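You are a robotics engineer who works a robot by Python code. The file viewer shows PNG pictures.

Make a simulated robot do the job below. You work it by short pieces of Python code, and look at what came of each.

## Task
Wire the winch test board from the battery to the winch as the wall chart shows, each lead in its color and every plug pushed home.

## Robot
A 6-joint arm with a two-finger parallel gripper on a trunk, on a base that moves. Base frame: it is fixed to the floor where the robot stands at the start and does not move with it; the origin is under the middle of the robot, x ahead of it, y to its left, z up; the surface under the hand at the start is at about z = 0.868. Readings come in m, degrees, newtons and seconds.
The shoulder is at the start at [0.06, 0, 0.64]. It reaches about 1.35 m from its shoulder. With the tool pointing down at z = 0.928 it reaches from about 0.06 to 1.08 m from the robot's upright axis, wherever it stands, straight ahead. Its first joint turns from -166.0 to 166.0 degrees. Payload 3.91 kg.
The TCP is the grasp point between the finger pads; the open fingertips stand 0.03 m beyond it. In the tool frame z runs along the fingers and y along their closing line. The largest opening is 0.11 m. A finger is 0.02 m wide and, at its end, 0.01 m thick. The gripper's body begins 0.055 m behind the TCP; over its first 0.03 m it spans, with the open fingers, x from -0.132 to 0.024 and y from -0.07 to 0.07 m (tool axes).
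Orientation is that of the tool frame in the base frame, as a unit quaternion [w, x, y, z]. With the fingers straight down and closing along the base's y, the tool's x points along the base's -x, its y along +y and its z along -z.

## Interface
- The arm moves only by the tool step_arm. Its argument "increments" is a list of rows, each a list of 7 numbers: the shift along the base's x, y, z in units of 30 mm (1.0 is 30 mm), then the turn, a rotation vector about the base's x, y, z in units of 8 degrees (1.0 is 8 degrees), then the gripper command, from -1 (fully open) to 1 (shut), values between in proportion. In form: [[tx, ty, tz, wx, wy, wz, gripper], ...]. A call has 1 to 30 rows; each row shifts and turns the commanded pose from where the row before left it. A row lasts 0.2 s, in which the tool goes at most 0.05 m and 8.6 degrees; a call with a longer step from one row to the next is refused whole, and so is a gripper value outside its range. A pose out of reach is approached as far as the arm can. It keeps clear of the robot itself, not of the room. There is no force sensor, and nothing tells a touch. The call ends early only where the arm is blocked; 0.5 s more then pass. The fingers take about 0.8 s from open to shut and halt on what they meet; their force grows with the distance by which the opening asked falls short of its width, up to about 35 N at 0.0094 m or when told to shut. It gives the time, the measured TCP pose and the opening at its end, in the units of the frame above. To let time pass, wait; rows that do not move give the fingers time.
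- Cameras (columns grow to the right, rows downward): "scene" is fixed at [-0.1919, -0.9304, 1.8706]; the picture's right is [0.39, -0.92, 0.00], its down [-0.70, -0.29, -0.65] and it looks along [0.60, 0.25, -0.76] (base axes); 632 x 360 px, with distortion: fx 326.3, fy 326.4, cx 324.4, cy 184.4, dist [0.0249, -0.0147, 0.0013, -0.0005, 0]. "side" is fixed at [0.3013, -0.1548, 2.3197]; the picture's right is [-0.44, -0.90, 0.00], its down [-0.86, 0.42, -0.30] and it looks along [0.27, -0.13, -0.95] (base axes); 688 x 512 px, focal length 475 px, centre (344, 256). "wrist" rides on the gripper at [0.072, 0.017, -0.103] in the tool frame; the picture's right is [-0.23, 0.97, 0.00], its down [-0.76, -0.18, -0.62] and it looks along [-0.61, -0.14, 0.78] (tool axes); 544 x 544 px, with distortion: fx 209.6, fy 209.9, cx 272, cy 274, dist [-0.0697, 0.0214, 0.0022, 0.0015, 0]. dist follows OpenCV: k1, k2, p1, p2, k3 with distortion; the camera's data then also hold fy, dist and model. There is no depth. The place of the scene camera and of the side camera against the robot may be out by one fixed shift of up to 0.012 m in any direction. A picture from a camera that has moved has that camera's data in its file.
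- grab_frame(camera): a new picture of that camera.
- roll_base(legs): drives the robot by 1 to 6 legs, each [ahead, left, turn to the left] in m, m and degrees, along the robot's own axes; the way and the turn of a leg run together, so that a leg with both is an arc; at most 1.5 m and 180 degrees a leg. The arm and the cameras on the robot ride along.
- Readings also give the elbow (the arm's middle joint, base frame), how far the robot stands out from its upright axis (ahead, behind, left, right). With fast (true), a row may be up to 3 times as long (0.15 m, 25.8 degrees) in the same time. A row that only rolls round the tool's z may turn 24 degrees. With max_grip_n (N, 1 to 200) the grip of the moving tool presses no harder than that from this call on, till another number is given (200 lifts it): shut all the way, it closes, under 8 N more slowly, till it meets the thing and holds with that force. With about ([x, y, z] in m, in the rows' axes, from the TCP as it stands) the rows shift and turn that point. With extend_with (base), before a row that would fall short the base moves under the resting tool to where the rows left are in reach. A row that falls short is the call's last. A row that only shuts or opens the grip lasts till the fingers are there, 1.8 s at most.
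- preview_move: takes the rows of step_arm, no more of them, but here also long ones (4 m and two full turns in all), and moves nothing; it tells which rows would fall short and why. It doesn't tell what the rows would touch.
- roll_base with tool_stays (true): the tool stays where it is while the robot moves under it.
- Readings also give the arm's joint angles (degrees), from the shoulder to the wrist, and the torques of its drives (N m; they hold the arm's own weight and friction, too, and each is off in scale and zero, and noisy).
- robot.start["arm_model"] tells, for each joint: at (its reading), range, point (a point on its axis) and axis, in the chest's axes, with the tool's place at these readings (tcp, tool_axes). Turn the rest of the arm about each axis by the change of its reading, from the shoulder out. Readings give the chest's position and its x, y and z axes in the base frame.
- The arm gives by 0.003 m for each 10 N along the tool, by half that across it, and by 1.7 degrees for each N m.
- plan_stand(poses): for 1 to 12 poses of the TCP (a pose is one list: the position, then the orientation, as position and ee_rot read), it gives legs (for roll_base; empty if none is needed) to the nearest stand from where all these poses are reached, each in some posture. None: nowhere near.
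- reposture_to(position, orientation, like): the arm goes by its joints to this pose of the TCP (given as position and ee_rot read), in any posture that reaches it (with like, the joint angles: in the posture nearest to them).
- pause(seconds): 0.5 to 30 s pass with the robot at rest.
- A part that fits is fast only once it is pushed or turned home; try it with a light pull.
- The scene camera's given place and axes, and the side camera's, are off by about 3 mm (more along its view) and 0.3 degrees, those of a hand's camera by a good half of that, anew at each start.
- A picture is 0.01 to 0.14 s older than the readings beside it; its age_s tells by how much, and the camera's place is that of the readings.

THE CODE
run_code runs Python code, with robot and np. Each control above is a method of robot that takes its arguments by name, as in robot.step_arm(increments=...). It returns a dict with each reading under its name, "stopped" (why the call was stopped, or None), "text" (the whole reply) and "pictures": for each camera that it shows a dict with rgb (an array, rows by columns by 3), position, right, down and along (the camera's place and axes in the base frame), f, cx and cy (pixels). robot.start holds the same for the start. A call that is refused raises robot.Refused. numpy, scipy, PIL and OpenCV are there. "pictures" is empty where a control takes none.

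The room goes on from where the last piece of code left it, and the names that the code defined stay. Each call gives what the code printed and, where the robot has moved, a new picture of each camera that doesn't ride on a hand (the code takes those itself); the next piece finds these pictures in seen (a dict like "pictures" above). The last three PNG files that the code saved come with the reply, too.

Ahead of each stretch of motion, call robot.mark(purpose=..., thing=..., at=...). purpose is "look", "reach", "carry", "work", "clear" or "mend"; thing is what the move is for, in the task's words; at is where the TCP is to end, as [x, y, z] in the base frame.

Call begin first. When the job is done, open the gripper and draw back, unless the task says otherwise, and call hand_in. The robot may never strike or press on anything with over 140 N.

Request:
begin()

```text
The code runs in /workdir/runs/start0.
time_s: 0.0
position: [0.5473, 0.2282, 1.1375]
ee_rot: [0.0, 0.0, 1.0, -0.001]
opening: 0.11
joint angles: [-25.3, -4.7, 0.0, 88.0, -0.1, 96.6, 25.2]
joint torques: [-0.05, -25.14, 0.03, -13.1, -0.17, -0.09, -0.05]
elbow: [0.0571, 0.0005, 1.2373]
robot x, y, heading: [-0.0026, 0.0021, 0.0]
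stands out: [0.681, 0.305, 0.305, 0.305]
chest position: [0.0605, 0.0022, 0.6392]
chest axes: [[1.0, 0.0, -0.0024], [0.0, 1.0, -0.0007], [0.0024, 0.0007, 1.0]]
at 0 s; pictures: scene, side
```

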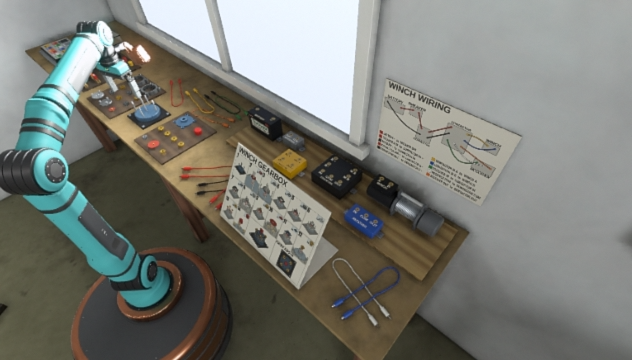

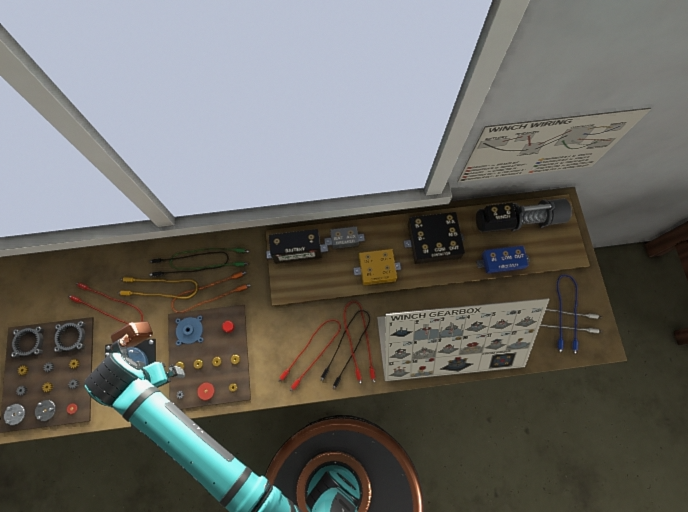

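```python
import cv2, json
from PIL import Image
print({k:(v if k not in('pictures',) else None) for k,v in robot.start.items()})
P={}
for c in ['scene','side','wrist']:
    r=robot.grab_frame(camera=c)
    p=r['pictures'][c]; P[c]=p
    print(c,{k:v for k,v in p.items() if k!='rgb'})
def up(im,s): return cv2.resize(im,None,fx=s,fy=s,interpolation=cv2.INTER_CUBIC)
Image.fromarray(up(P['scene']['rgb'][60:230,360:540],7)).save('a.png')
Image.fromarray(up(P['side']['rgb'],2.5)).save('b.png')
Image.fromarray(up(P['wrist']['rgb'],2)).save('c.png')
```

```text
{'stopped': None, 'text': 'time_s: 0.0\nposition: [0.5473, 0.2282, 1.1375]\nee_rot: [0.0, 0.0, 1.0, -0.001]\nopening: 0.11\njoint angles: [-25.3, -4.7, 0.0, 88.0, -0.1, 96.6, 25.2]\njoint torques: [-0.05, -25.14, 0.03, -13.1, -0.17, -0.09, -0.05]\nelbow: [0.0571, 0.0005, 1.2373]\nrobot x, y, heading: [-0.0026, 0.0021, 0.0]\nstands out: [0.681, 0.305, 0.305, 0.305]\nchest position: [0.0605, 0.0022, 0.6392]\nchest axes: [[1.0, 0.0, -0.0024], [0.0, 1.0, -0.0007], [0.0024, 0.0007, 1.0]]', 'time_s': 0.0, 'position': [0.5473, 0.2282, 1.1375], 'ee_rot': [0.0, 0.0, 1.0, -0.001], 'opening': 0.11, 'joint angles': [-25.3, -4.7, 0.0, 88.0, -0.1, 96.6, 25.2], 'joint torques': [-0.05, -25.14, 0.03, -13.1, -0.17, -0.09, -0.05], 'elbow': [0.0571, 0.0005, 1.2373], 'robot x, y, heading': [-0.0026, 0.0021, 0.0], 'stands out': [0.681, 0.305, 0.305, 0.305], 'chest position': [0.0605, 0.0022, 0.6392], 'chest axes': [[1.0, 0.0, -0.0024], [0.0, 1.0, -0.0007], [0.0024, 0.0007, 1.0]], 'pictures': None, 'arm_model': {'at': [-25.28, -4.7, 0.0, 88.01, -0.07, 96.58, 25.25], 'range': [[-164.0, 164.0], [-84.0, 118.0], [0.0, 0.0], [2.0, 147.0], [-164.0, 164.0], [-115.0, 115.0], [-172.0, 172.0]], 'point': [[-0.0012, -0.0003, -0.1493], [-0.0016, -0.0004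, 0.0007], [-0.0152, -0.0068, 0.1779], [-0.0052, -0.0019, 0.5953], [0.147, 0.07, 0.662], [0.4811, 0.2278, 0.7062], [0.4814, 0.2278, 0.6362]], 'axis': [[0.0024, 0.0007, -1.0], [-0.427, 0.9042, -0.0004], [0.0, 0.0, 0.0], [-0.427, 0.9042, -0.0004], [0.8978, 0.4241, 0.1189], [-0.4269, 0.9043, -0.0017], [0.0046, 0.0003, -1.0]], 'slides': [False, False, False, False, False, False, False], 'tcp': [0.482, 0.2279, 0.5012], 'tool_axes': [[-1.0, -0.0004, -0.0046], [-0.0004, 1.0, 0.0003], [0.0046, 0.0003, -1.0]]}}
scene {'position': array([-0.1919, -0.9304,  1.8706]), 'right': array([ 0.3871, -0.9221,  0.    ]), 'down': array([-0.7011, -0.2943, -0.6495]), 'along': array([ 0.5988,  0.2514, -0.7604]), 'f': 326.3, 'cx': 324.4, 'cy': 184.4, 'fy': 326.4, 'dist': array([ 0.0249, -0.0147,  0.0013, -0.0005,  0.    ]), 'model': 'radial', 'age_s': 0.107}
side {'position': array([ 0.3013, -0.1548,  2.3197]), 'right': array([-0.4368, -0.8996,  0.    ]), 'down': array([-0.8577,  0.4164, -0.3015]), 'along': array([ 0.2712, -0.1317, -0.9535]), 'f': 474.8, 'cx': 344.0, 'cy': 256.0, 'age_s': 0.118}
wrist {'position': array([0.4757, 0.2474, 1.2416]), 'right': array([ 0.2277,  0.9737, -0.0017]), 'down': array([ 0.7622, -0.1771,  0.6226]), 'along': array([ 0.606 , -0.1431, -0.7826]), 'f': 209.6, 'cx': 272.0, 'cy': 274.0, 'fy': 209.9, 'dist': array([-0.0697,  0.0214,  0.0022,  0.0015,  0.    ]), 'model': 'radial', 'age_s': 0.129}
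at 0 s; pictures: a.png, b.png, c.png
```

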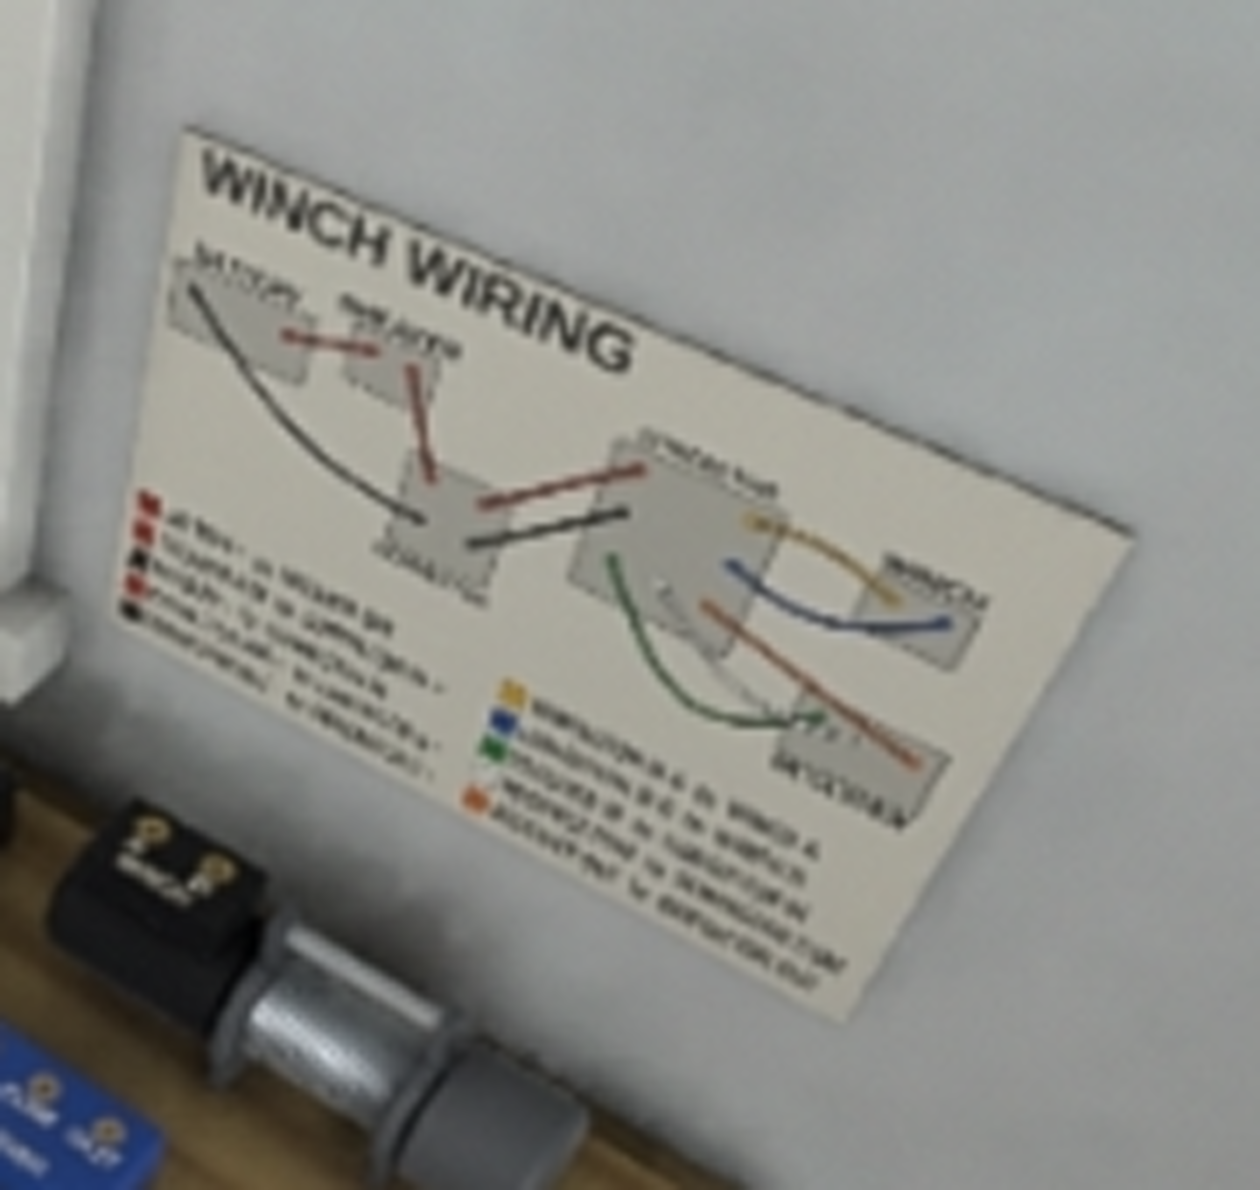

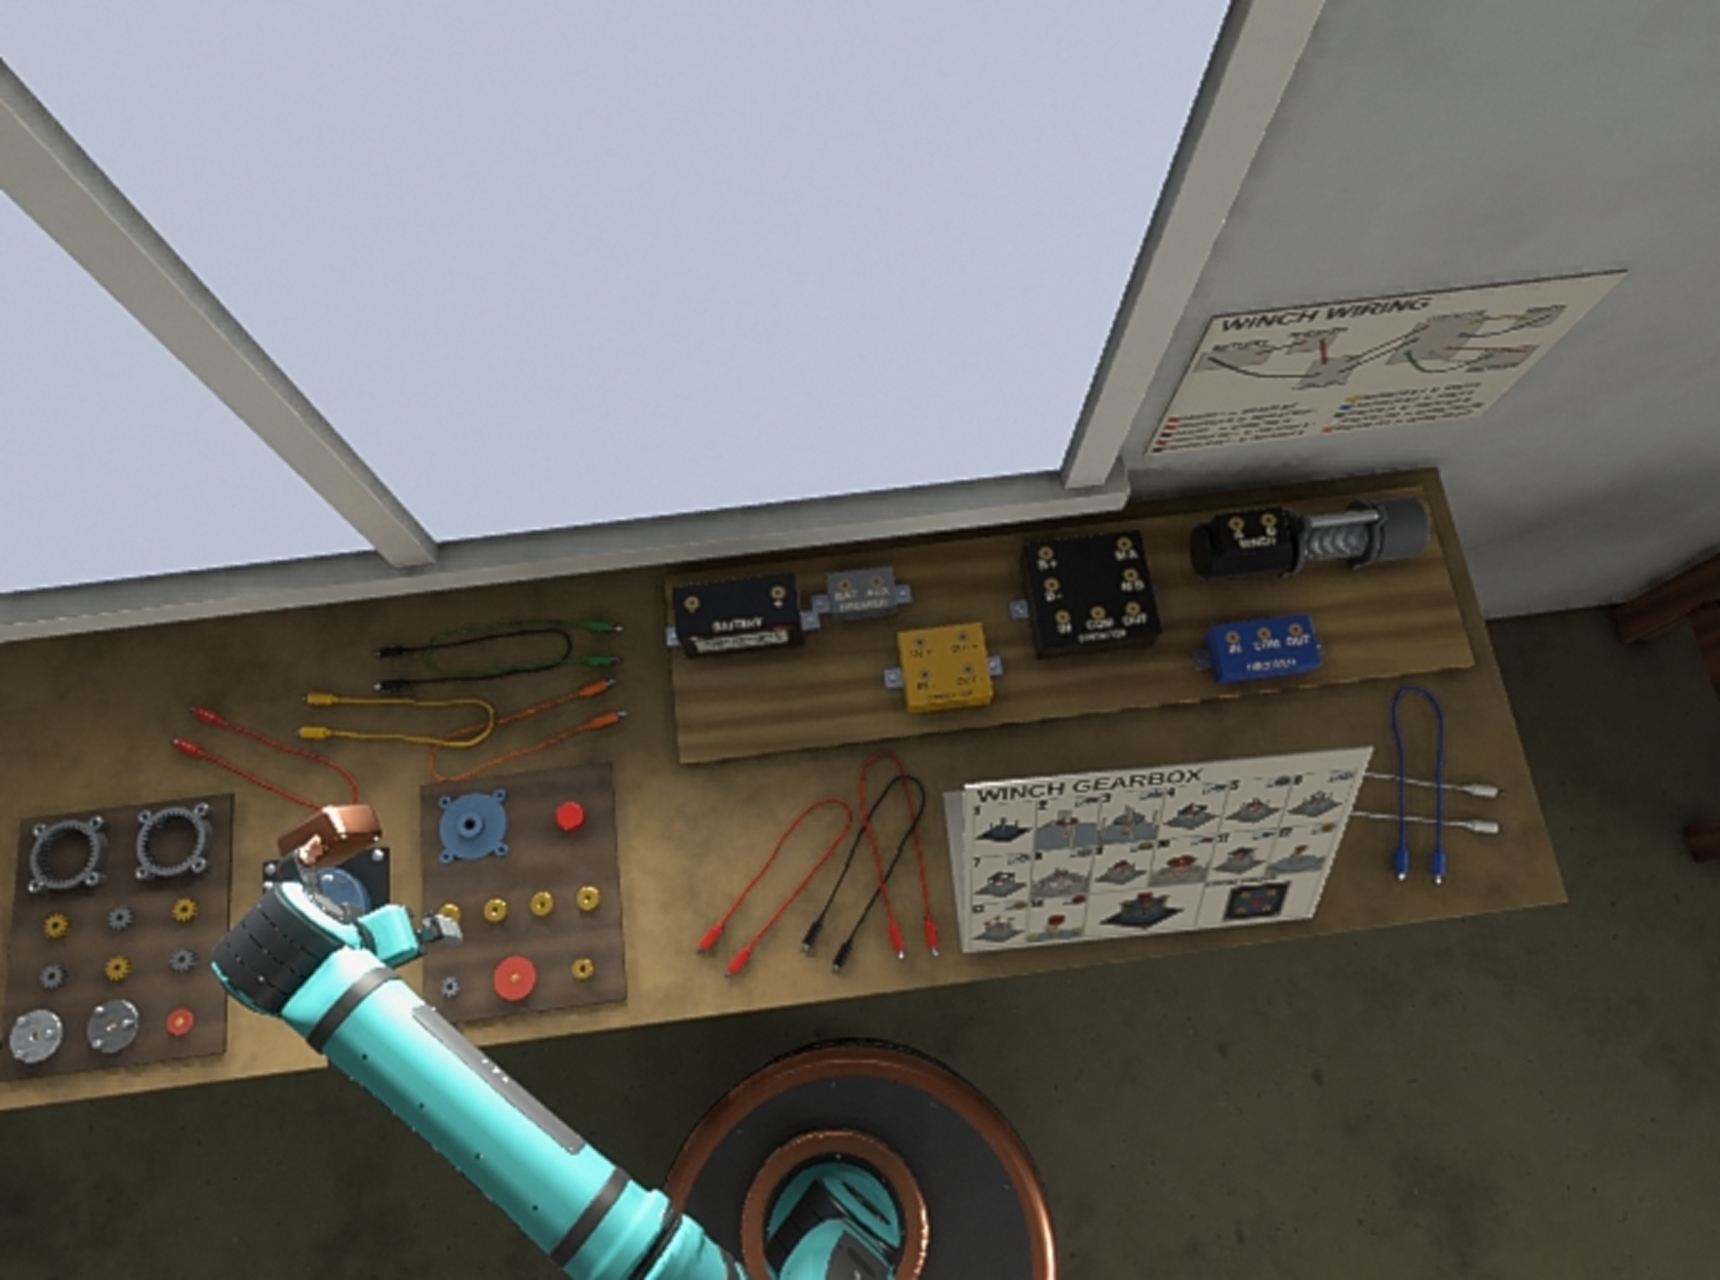

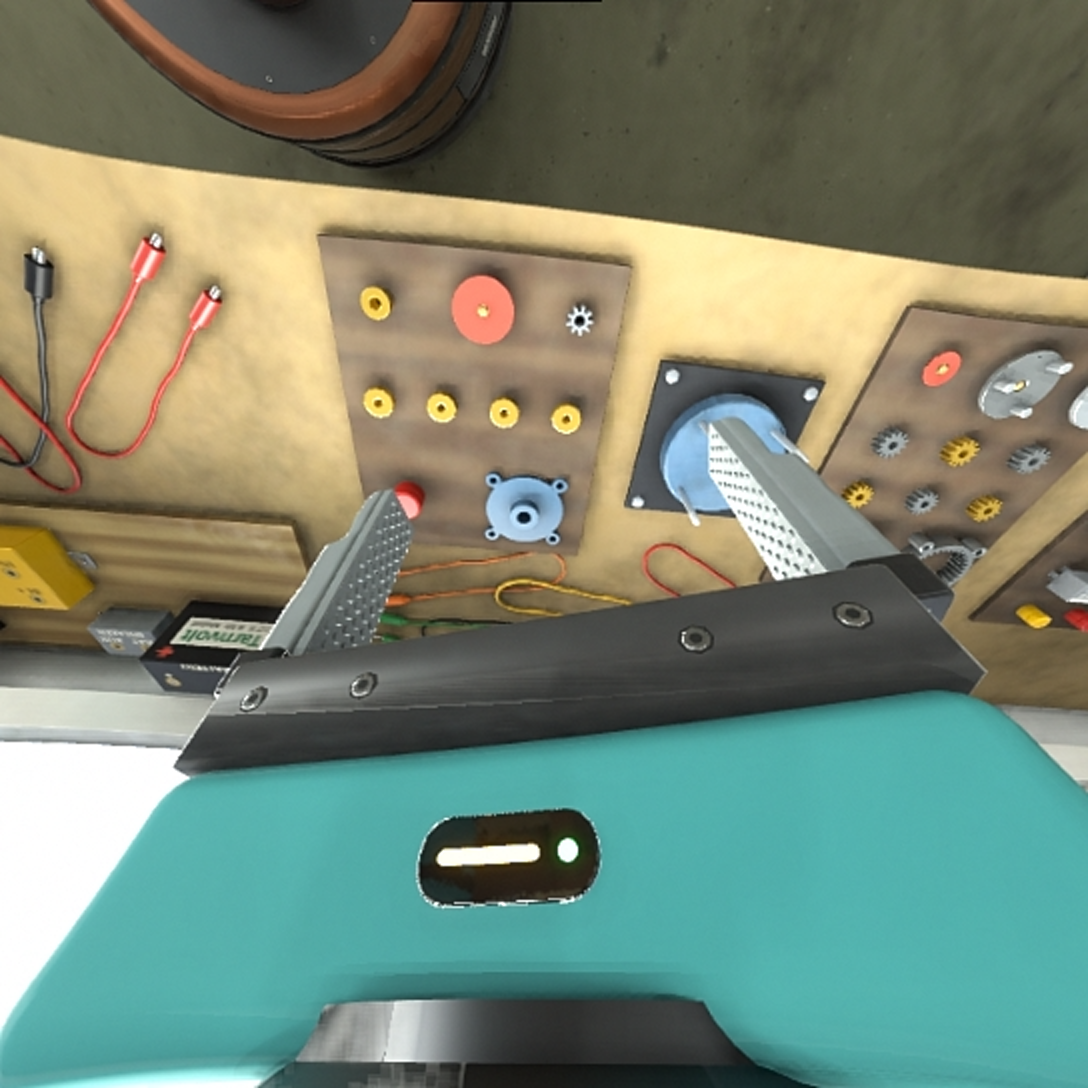

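```python
from scipy.spatial.transform import Rotation as Rot
def K_(p): return np.array([[p['f'],0,p['cx']],[0,p.get('fy',p['f']),p['cy']],[0,0,1.]])
def D_(p): return np.array(p.get('dist',np.zeros(5)),float)
def Rc(p):
    R=np.array([p['right'],p['down'],p['along']],float).T
    U,S,Vt=np.linalg.svd(R); return U@Vt
def ray(p,uv):
    q=cv2.undistortPointsIter(np.array(uv,float).reshape(-1,1,2),K_(p),D_(p),None,None,(cv2.TERM_CRITERIA_COUNT|cv2.TERM_CRITERIA_EPS,50,1e-9)).reshape(-1,2)
    d=np.c_[q,np.ones(len(q))]@Rc(p).T
    d/=np.linalg.norm(d,axis=1)[:,None]
    return d[0] if np.ndim(uv)==1 else d
def proj(p,X):
    X=np.array(X,float); c=(X.reshape(-1,3)-p['position'])@Rc(p)
    x=c[:,0]/c[:,2]; y=c[:,1]/c[:,2]; k=D_(p); r2=x*x+y*y
    f=1+k[0]*r2+k[1]*r2*r2+k[4]*r2**3
    xd=x*f+2*k[2]*x*y+k[3]*(r2+2*x*x); yd=y*f+k[2]*(r2+2*y*y)+2*k[3]*x*y
    K=K_(p); uv=np.c_[K[0,0]*xd+K[0,2],K[1,1]*yd+K[1,2]]
    uv[c[:,2]<=0.001]=-1e4
    return uv[0] if X.ndim==1 else uv
def onz(p,uv,z):
    d=ray(p,uv); o=np.array(p['position'])
    return o+d*((z-o[2])/d[...,2])[...,None]
def tri(obs):
    A=np.zeros((3,3));b=np.zeros(3)
    for p,uv in obs:
        d=ray(p,uv);M=np.eye(3)-np.outer(d,d);A+=M;b+=M@p['position']
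    X=np.linalg.solve(A,b)
    return X,[np.round(proj(p,X)-uv,1) for p,uv in obs]
def crop(p,u0,v0,u1,v1,s,name,grid=10,gain=1.0,gamma=1.0):
    im=p['rgb'][v0:v1,u0:u1].astype(np.float32)/255
    im=np.clip(im*gain,0,1)**gamma
    im=cv2.resize(im,None,fx=s,fy=s,interpolation=cv2.INTER_CUBIC)
    im=(np.clip(im,0,1)*255).astype(np.uint8).copy()
    if grid:
        for u in range((u0//grid+1)*grid,u1,grid):
            x=int((u-u0+0.5)*s); cv2.line(im,(x,0),(x,8),(255,0,255),1); cv2.putText(im,str(u),(x-12,20),0,0.38,(255,0,255),1)
        for v in range((v0//grid+1)*grid,v1,grid):
            y=int((v-v0+0.5)*s); cv2.line(im,(0,y),(8,y),(255,0,255),1); cv2.putText(im,str(v),(10,y+4),0,0.38,(255,0,255),1)
    if name: Image.fromarray(im).save(name)
    return im
crop(P['side'],255,185,600,310,5,'a.png',gamma=0.7)
crop(P['scene'],230,90,480,290,6,'b.png',gamma=0.7)
crop(P['scene'],40,10,250,200,7,'c.png',gamma=0.7)
```

```text
at 0 s; pictures: a.png, b.png, c.png
```

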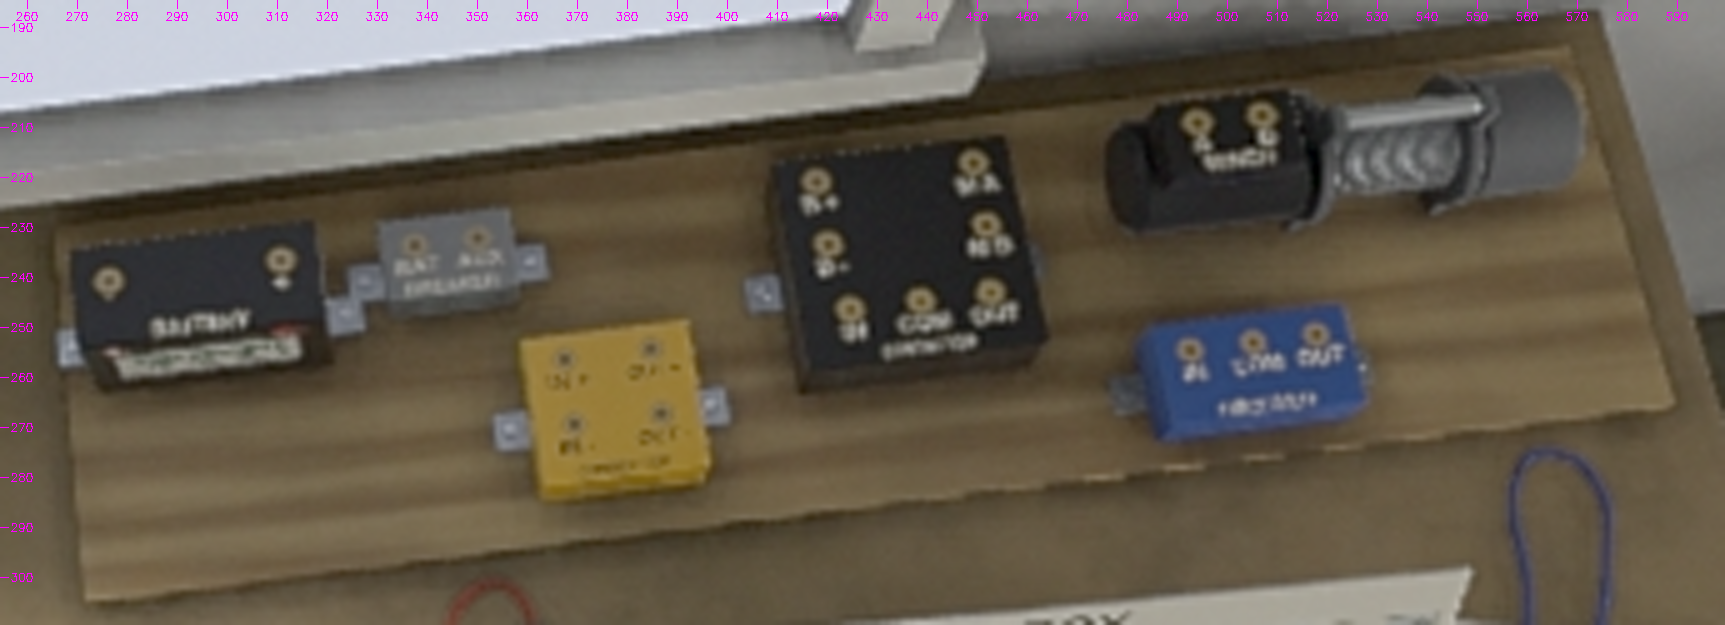

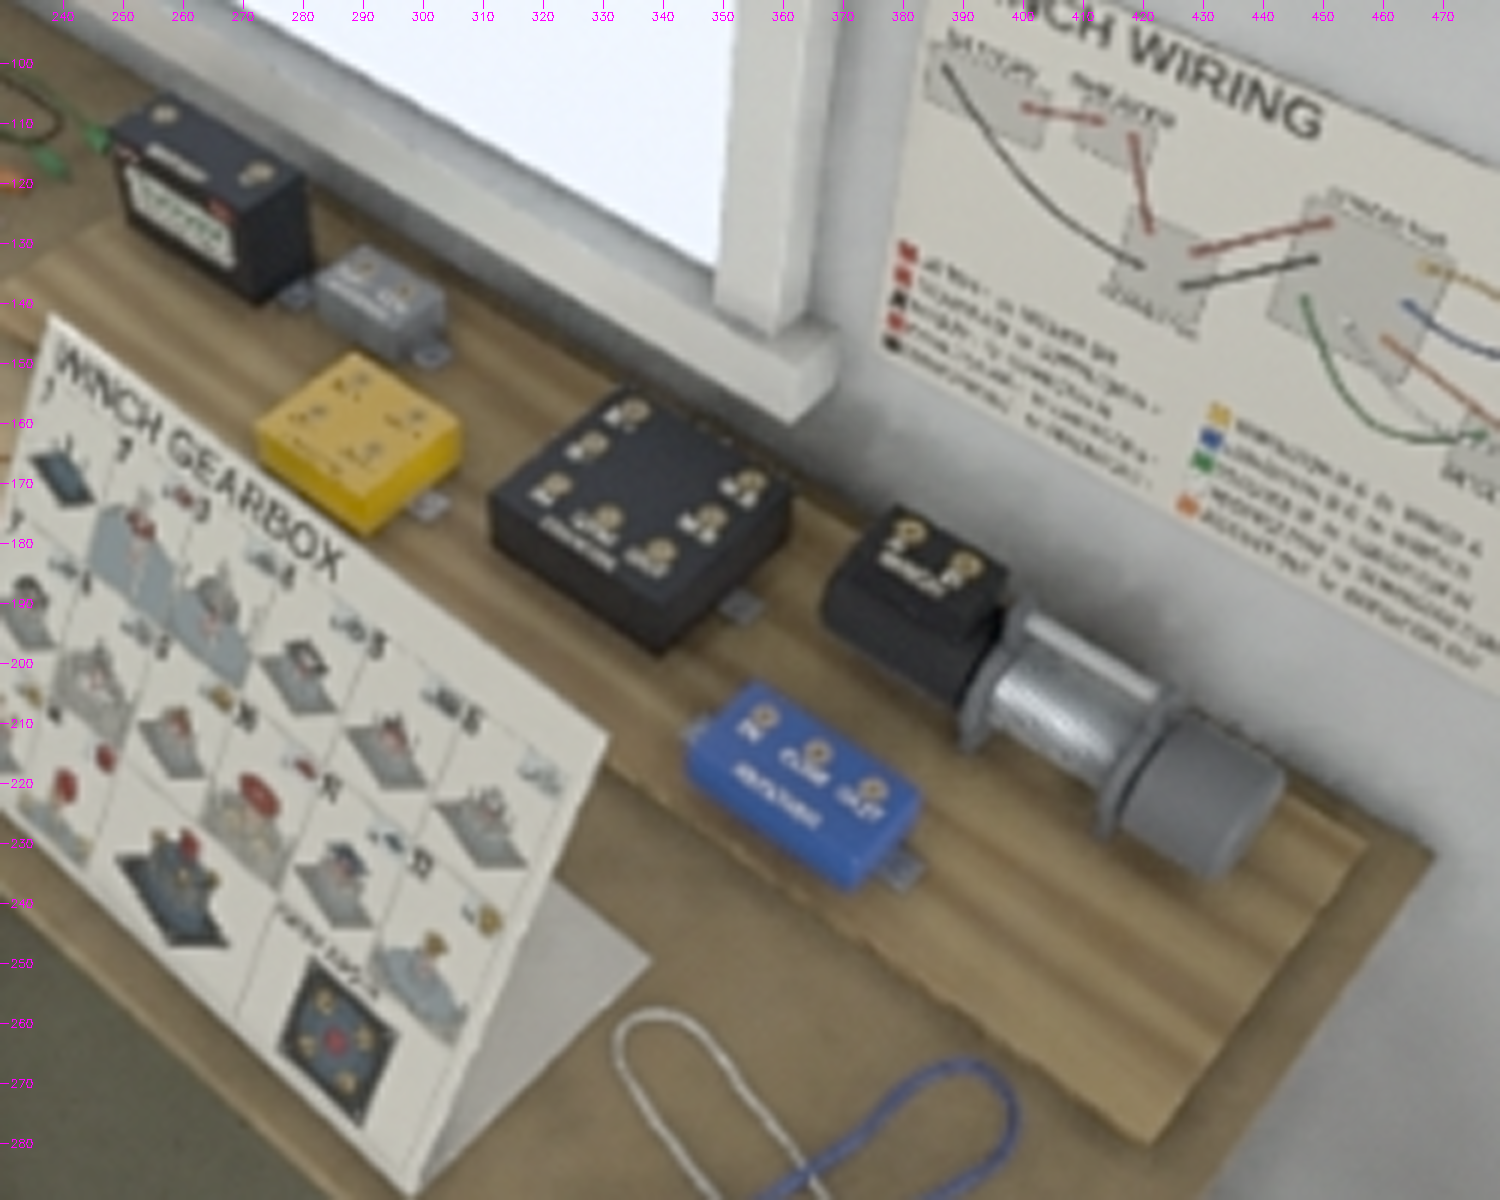

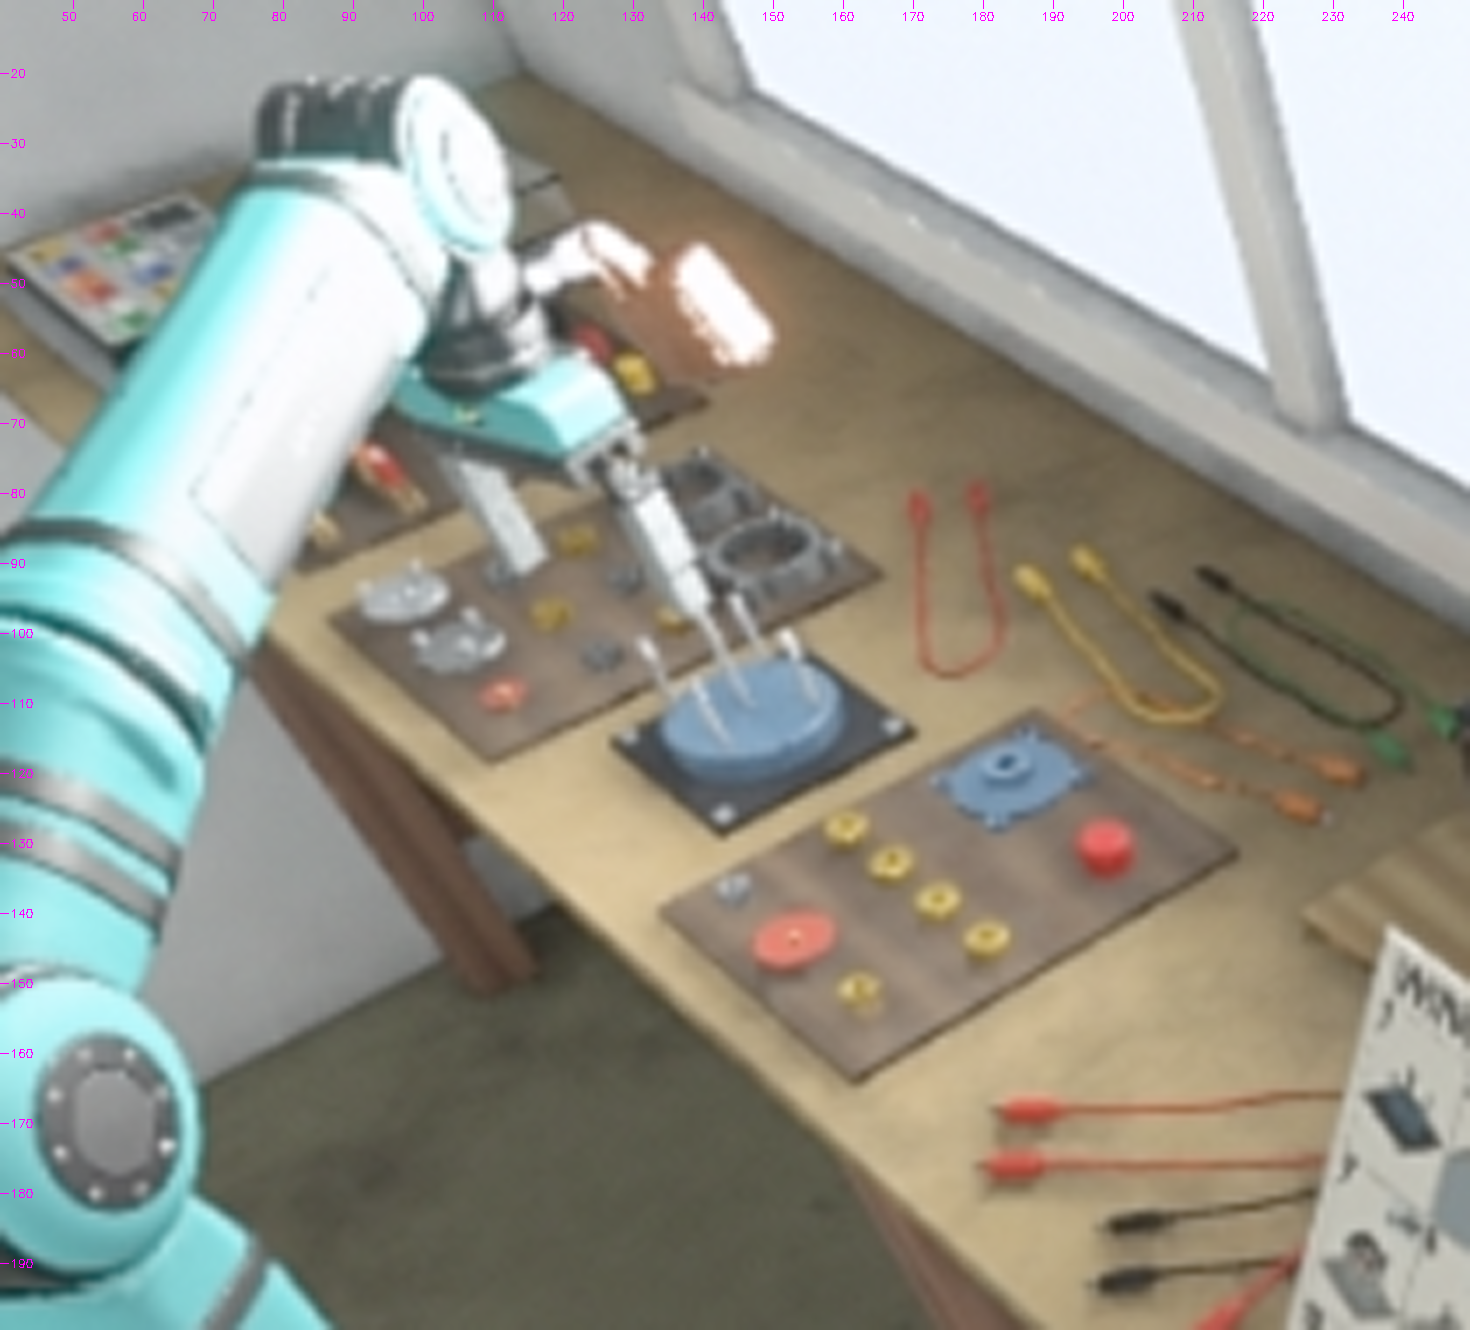

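```python
np.set_printoptions(precision=4,suppress=True,linewidth=160)
S0=P['side'];C0=P['scene'];W0=P['wrist']
def sa(x,y): return np.array([255+x/5-0.5,185+y/5-0.5])
def cb(x,y): return np.array([230+x/6-0.5,90+y/6-0.5])
obs={'bat-':((108,280),(165,112)),'bat+':((281,259),(259,172)),'bBAT':((415,245),(361,265)),'bAUX':((478,237),(404,290)),
'cIN+':((565,358),(357,380)),'cOUT+':((650,348),(419,417)),'cIN-':((574,424),(315,412)),'cOUT-':((661,413),(376,451)),
'B+':((816,181),(634,410)),'B-':((827,244),(594,444)),'MA':((973,161),(752,482)),'MB':((985,225),(712,517)),
'kIN':((850,309),(556,484)),'kCOM':((920,300),(608,518)),'kOUT':((990,292),(661,552)),
'wA':((1197,121),(909,532)),'wB':((1262,114),(965,565)),
'rIN':((1190,349),(765,716)),'rCOM':((1253,342),(819,752)),'rOUT':((1316,334),(873,789)),
'boardFR':((1675,403),(1150,1140)),'boardBR':((1568,47),(1366,845)),'tableBR':((1600,8),(1437,852)),'cardTR':((1471,568),(608,736)),'sillR':((983,55),(838,345))}
SK={}
for k,(a,b) in obs.items():
    X,e=tri([(S0,sa(*a)),(C0,cb(*b))]); SK[k]=X; print(k,X,e)
crop(S0,60,290,230,440,8,'a.png',gamma=0.7)
crop(S0,260,280,640,410,4.5,'b.png',gamma=0.7)
crop(S0,55,230,265,330,8,'c.png',gamma=0.7)
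```

```text
bat- [ 0.817  -0.1778  0.9718] [array([-0.1,  0.4]), array([ 0.2, -0.1])]
bat+ [ 0.7836 -0.2767  0.9703] [array([-0.2,  0.6]), array([ 0.4, -0.2])]
bBAT [ 0.7736 -0.3607  0.9181] [array([-0.2,  0.8]), array([ 0.5, -0.3])]
bAUX [ 0.7629 -0.3999  0.9151] [array([-0.1,  0.5]), array([ 0.3, -0.2])]
cIN+ [ 0.666 -0.412  0.916] [array([-0.2,  1. ]), array([ 0.6, -0.4])]
cOUT+ [ 0.6515 -0.4647  0.9118] [array([-0.1,  0.3]), array([ 0.2, -0.1])]
cIN- [ 0.6266 -0.3986  0.9149] [array([-0.2,  0.7]), array([ 0.5, -0.3])]
cOUT- [ 0.6112 -0.4516  0.9113] [array([-0.1,  0.3]), array([ 0.2, -0.1])]
B+ [ 0.6993 -0.6052  0.9292] [array([-0.1,  0.4]), array([ 0.3, -0.2])]
B- [ 0.6597 -0.5918  0.9281] [array([-0.1,  0.3]), array([ 0.2, -0.1])]
MA [ 0.6682 -0.7011  0.928 ] [array([-0.2,  0.4]), array([ 0.3, -0.2])]
MB [ 0.6279 -0.6871  0.9281] [array([-0.1,  0.2]), array([ 0.1, -0.1])]
kIN [ 0.6153 -0.5833  0.9295] [array([-0.1,  0.4]), array([ 0.3, -0.2])]
kCOM [ 0.6018 -0.6256  0.928 ] [array([-0.1,  0.4]), array([ 0.3, -0.2])]
kOUT [ 0.5877 -0.6675  0.9278] [array([-0.1,  0.3]), array([ 0.2, -0.2])]
wA [ 0.6171 -0.8159  0.9817] [array([-0.2,  0.5]), array([ 0.4, -0.2])]
wB [ 0.6039 -0.854   0.9821] [array([-0.2,  0.4]), array([ 0.3, -0.2])]
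rIN [ 0.5044 -0.7679  0.9092] [array([-0.1,  0.3]), array([ 0.3, -0.2])]
rCOM [ 0.4915 -0.806   0.909 ] [array([-0.1,  0.2]), array([ 0.2, -0.1])]
rOUT [ 0.4785 -0.8438  0.9094] [array([-0.1,  0.3]), array([ 0.2, -0.1])]
boardFR [ 0.3447 -1.0424  0.8731] [array([-0.1,  0.1]), array([ 0.1, -0.1])]
boardBR [ 0.5821 -1.1232  0.8695] [array([-0.1,  0.2]), array([ 0.2, -0.1])]
tableBR [ 0.5984 -1.1639  0.8627] [array([-0.,  0.]), array([ 0., -0.])]
cardTR [ 0.3086 -0.7412  1.1262] [array([-0.2,  0.6]), array([ 0.5, -0.3])]
sillR [ 0.7158 -0.7229  1.0067] [array([ 1.8, -4.2]), array([-3.1,  1.9])]
at 0 s; pictures: a.png, b.png, c.png
```

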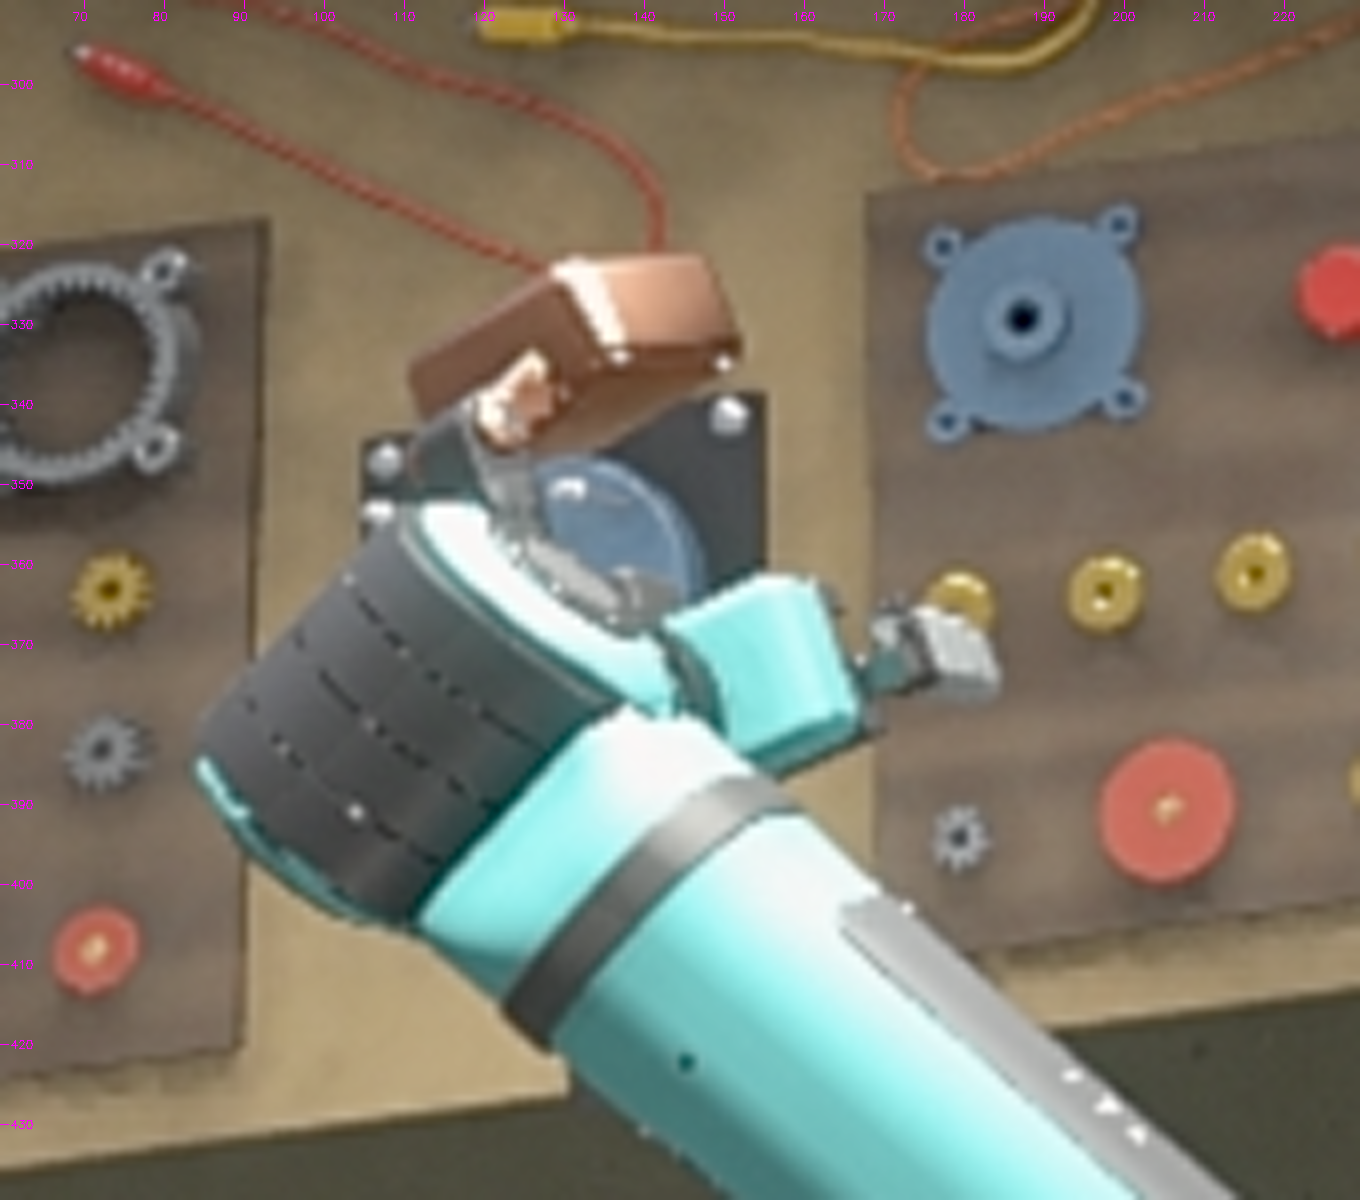

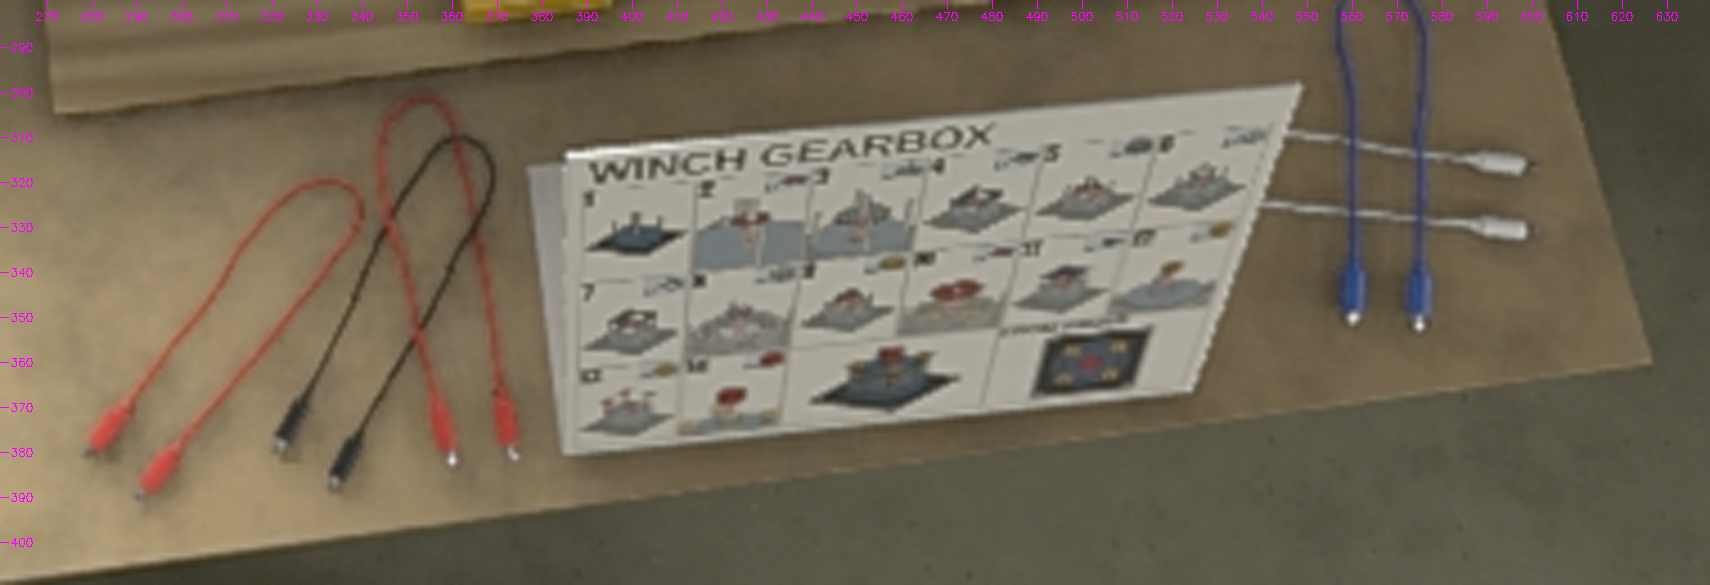

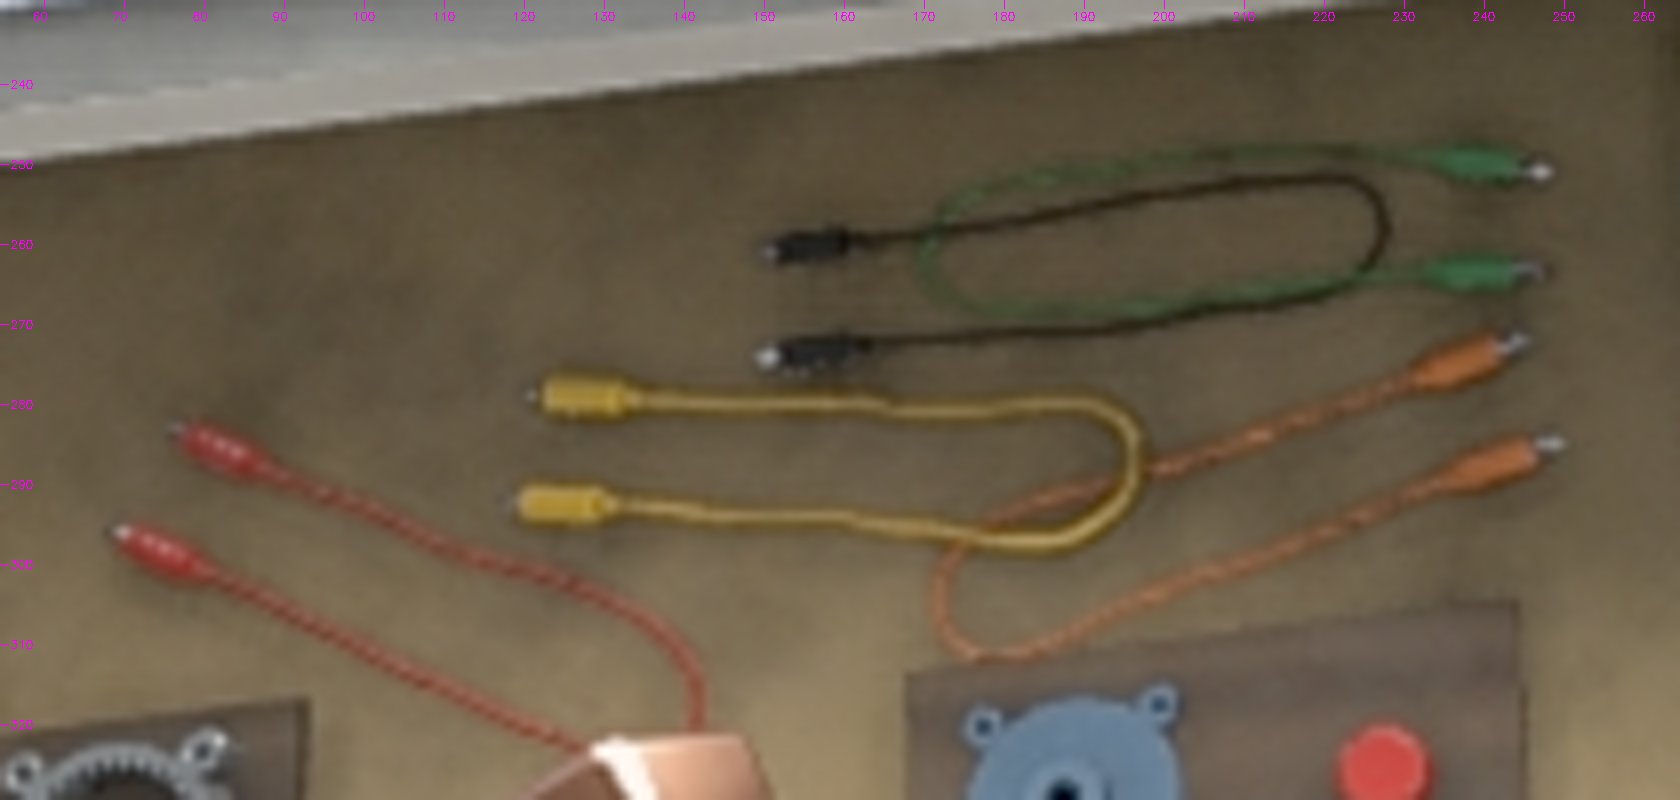

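```python
PH=np.radians(-18.8)
E1=np.array([np.cos(PH),np.sin(PH),0]);E2=np.array([-np.sin(PH),np.cos(PH),0]);EZ=np.array([0,0,1.])
RT=np.c_[E1,E2,EZ]
def T2B(q): return np.array(q,float)@RT.T
def B2T(q): return np.array(q,float)@RT
def ortho(p,z,a0,a1,b0,b1,res,name=None,grid=0.1,gamma=0.75):
    # picture: up=+a (to the wall), left=+b
    A=np.arange(a1,a0,-res);B=np.arange(b1,b0,-res)
    bb,aa=np.meshgrid(B,A)
    X=T2B(np.c_[aa.ravel(),bb.ravel(),np.full(aa.size,z)])
    uv=proj(p,X).reshape(len(A),len(B),2).astype(np.float32)
    im=cv2.remap(p['rgb'],uv[...,0],uv[...,1],cv2.INTER_CUBIC)
    im=((im/255.)**gamma*255).astype(np.uint8).copy()
    if grid:
        for a in np.arange(np.ceil(a0/grid)*grid,a1,grid):
            y=int(round((a1-a)/res)); cv2.line(im,(0,y),(12,y),(255,0,255),1); cv2.putText(im,'%.2f'%a,(14,y+4),0,0.4,(255,0,255),1)
            for b in np.arange(np.ceil(b0/grid)*grid,b1,grid):
                x=int(round((b1-b)/res)); cv2.drawMarker(im,(x,y),(255,0,255),0,5)
        for b in np.arange(np.ceil(b0/grid)*grid,b1,grid):
            x=int(round((b1-b)/res)); cv2.line(im,(x,0),(x,10),(255,0,255),1); cv2.putText(im,'%.2f'%b,(x-16,24),0,0.4,(255,0,255),1)
    if name: Image.fromarray(im).save(name)
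    return im
ortho(S0,0.872,0.2,1.0,-1.0,0.9,0.001,'a.png')
for k in SK: print(k,B2T(SK[k]))
crop(W0,0,100,140,260,8,'b.png')
crop(C0,310,240,420,340,10,'c.png',gamma=0.8)
```

```text
bat- [0.8307 0.0949 0.9718]
bat+ [ 0.8309 -0.0094  0.9703]
bBAT [ 0.8485 -0.0921  0.9181]
bAUX [ 0.8511 -0.1327  0.9151]
cIN+ [ 0.7632 -0.1754  0.916 ]
cOUT+ [ 0.7665 -0.23    0.9118]
cIN- [ 0.7216 -0.1754  0.9149]
cOUT- [ 0.7242 -0.2305  0.9113]
B+ [ 0.857  -0.3476  0.9292]
B- [ 0.8152 -0.3476  0.9281]
MA [ 0.8585 -0.4484  0.928 ]
MB [ 0.8159 -0.448   0.9281]
kIN [ 0.7704 -0.3539  0.9295]
kCOM [ 0.7713 -0.3983  0.928 ]
kOUT [ 0.7715 -0.4425  0.9278]
wA [ 0.8471 -0.5734  0.9817]
wB [ 0.8469 -0.6138  0.9821]
rIN [ 0.725  -0.5643  0.9092]
rCOM [ 0.725  -0.6046  0.909 ]
rOUT [ 0.7249 -0.6446  0.9094]
boardFR [ 0.6622 -0.8758  0.8731]
boardBR [ 0.913  -0.8757  0.8695]
tableBR [ 0.9416 -0.909   0.8627]
cardTR [ 0.531  -0.6022  1.1262]
sillR [ 0.9105 -0.4537  1.0067]
at 0 s; pictures: a.png, b.png, c.png
```

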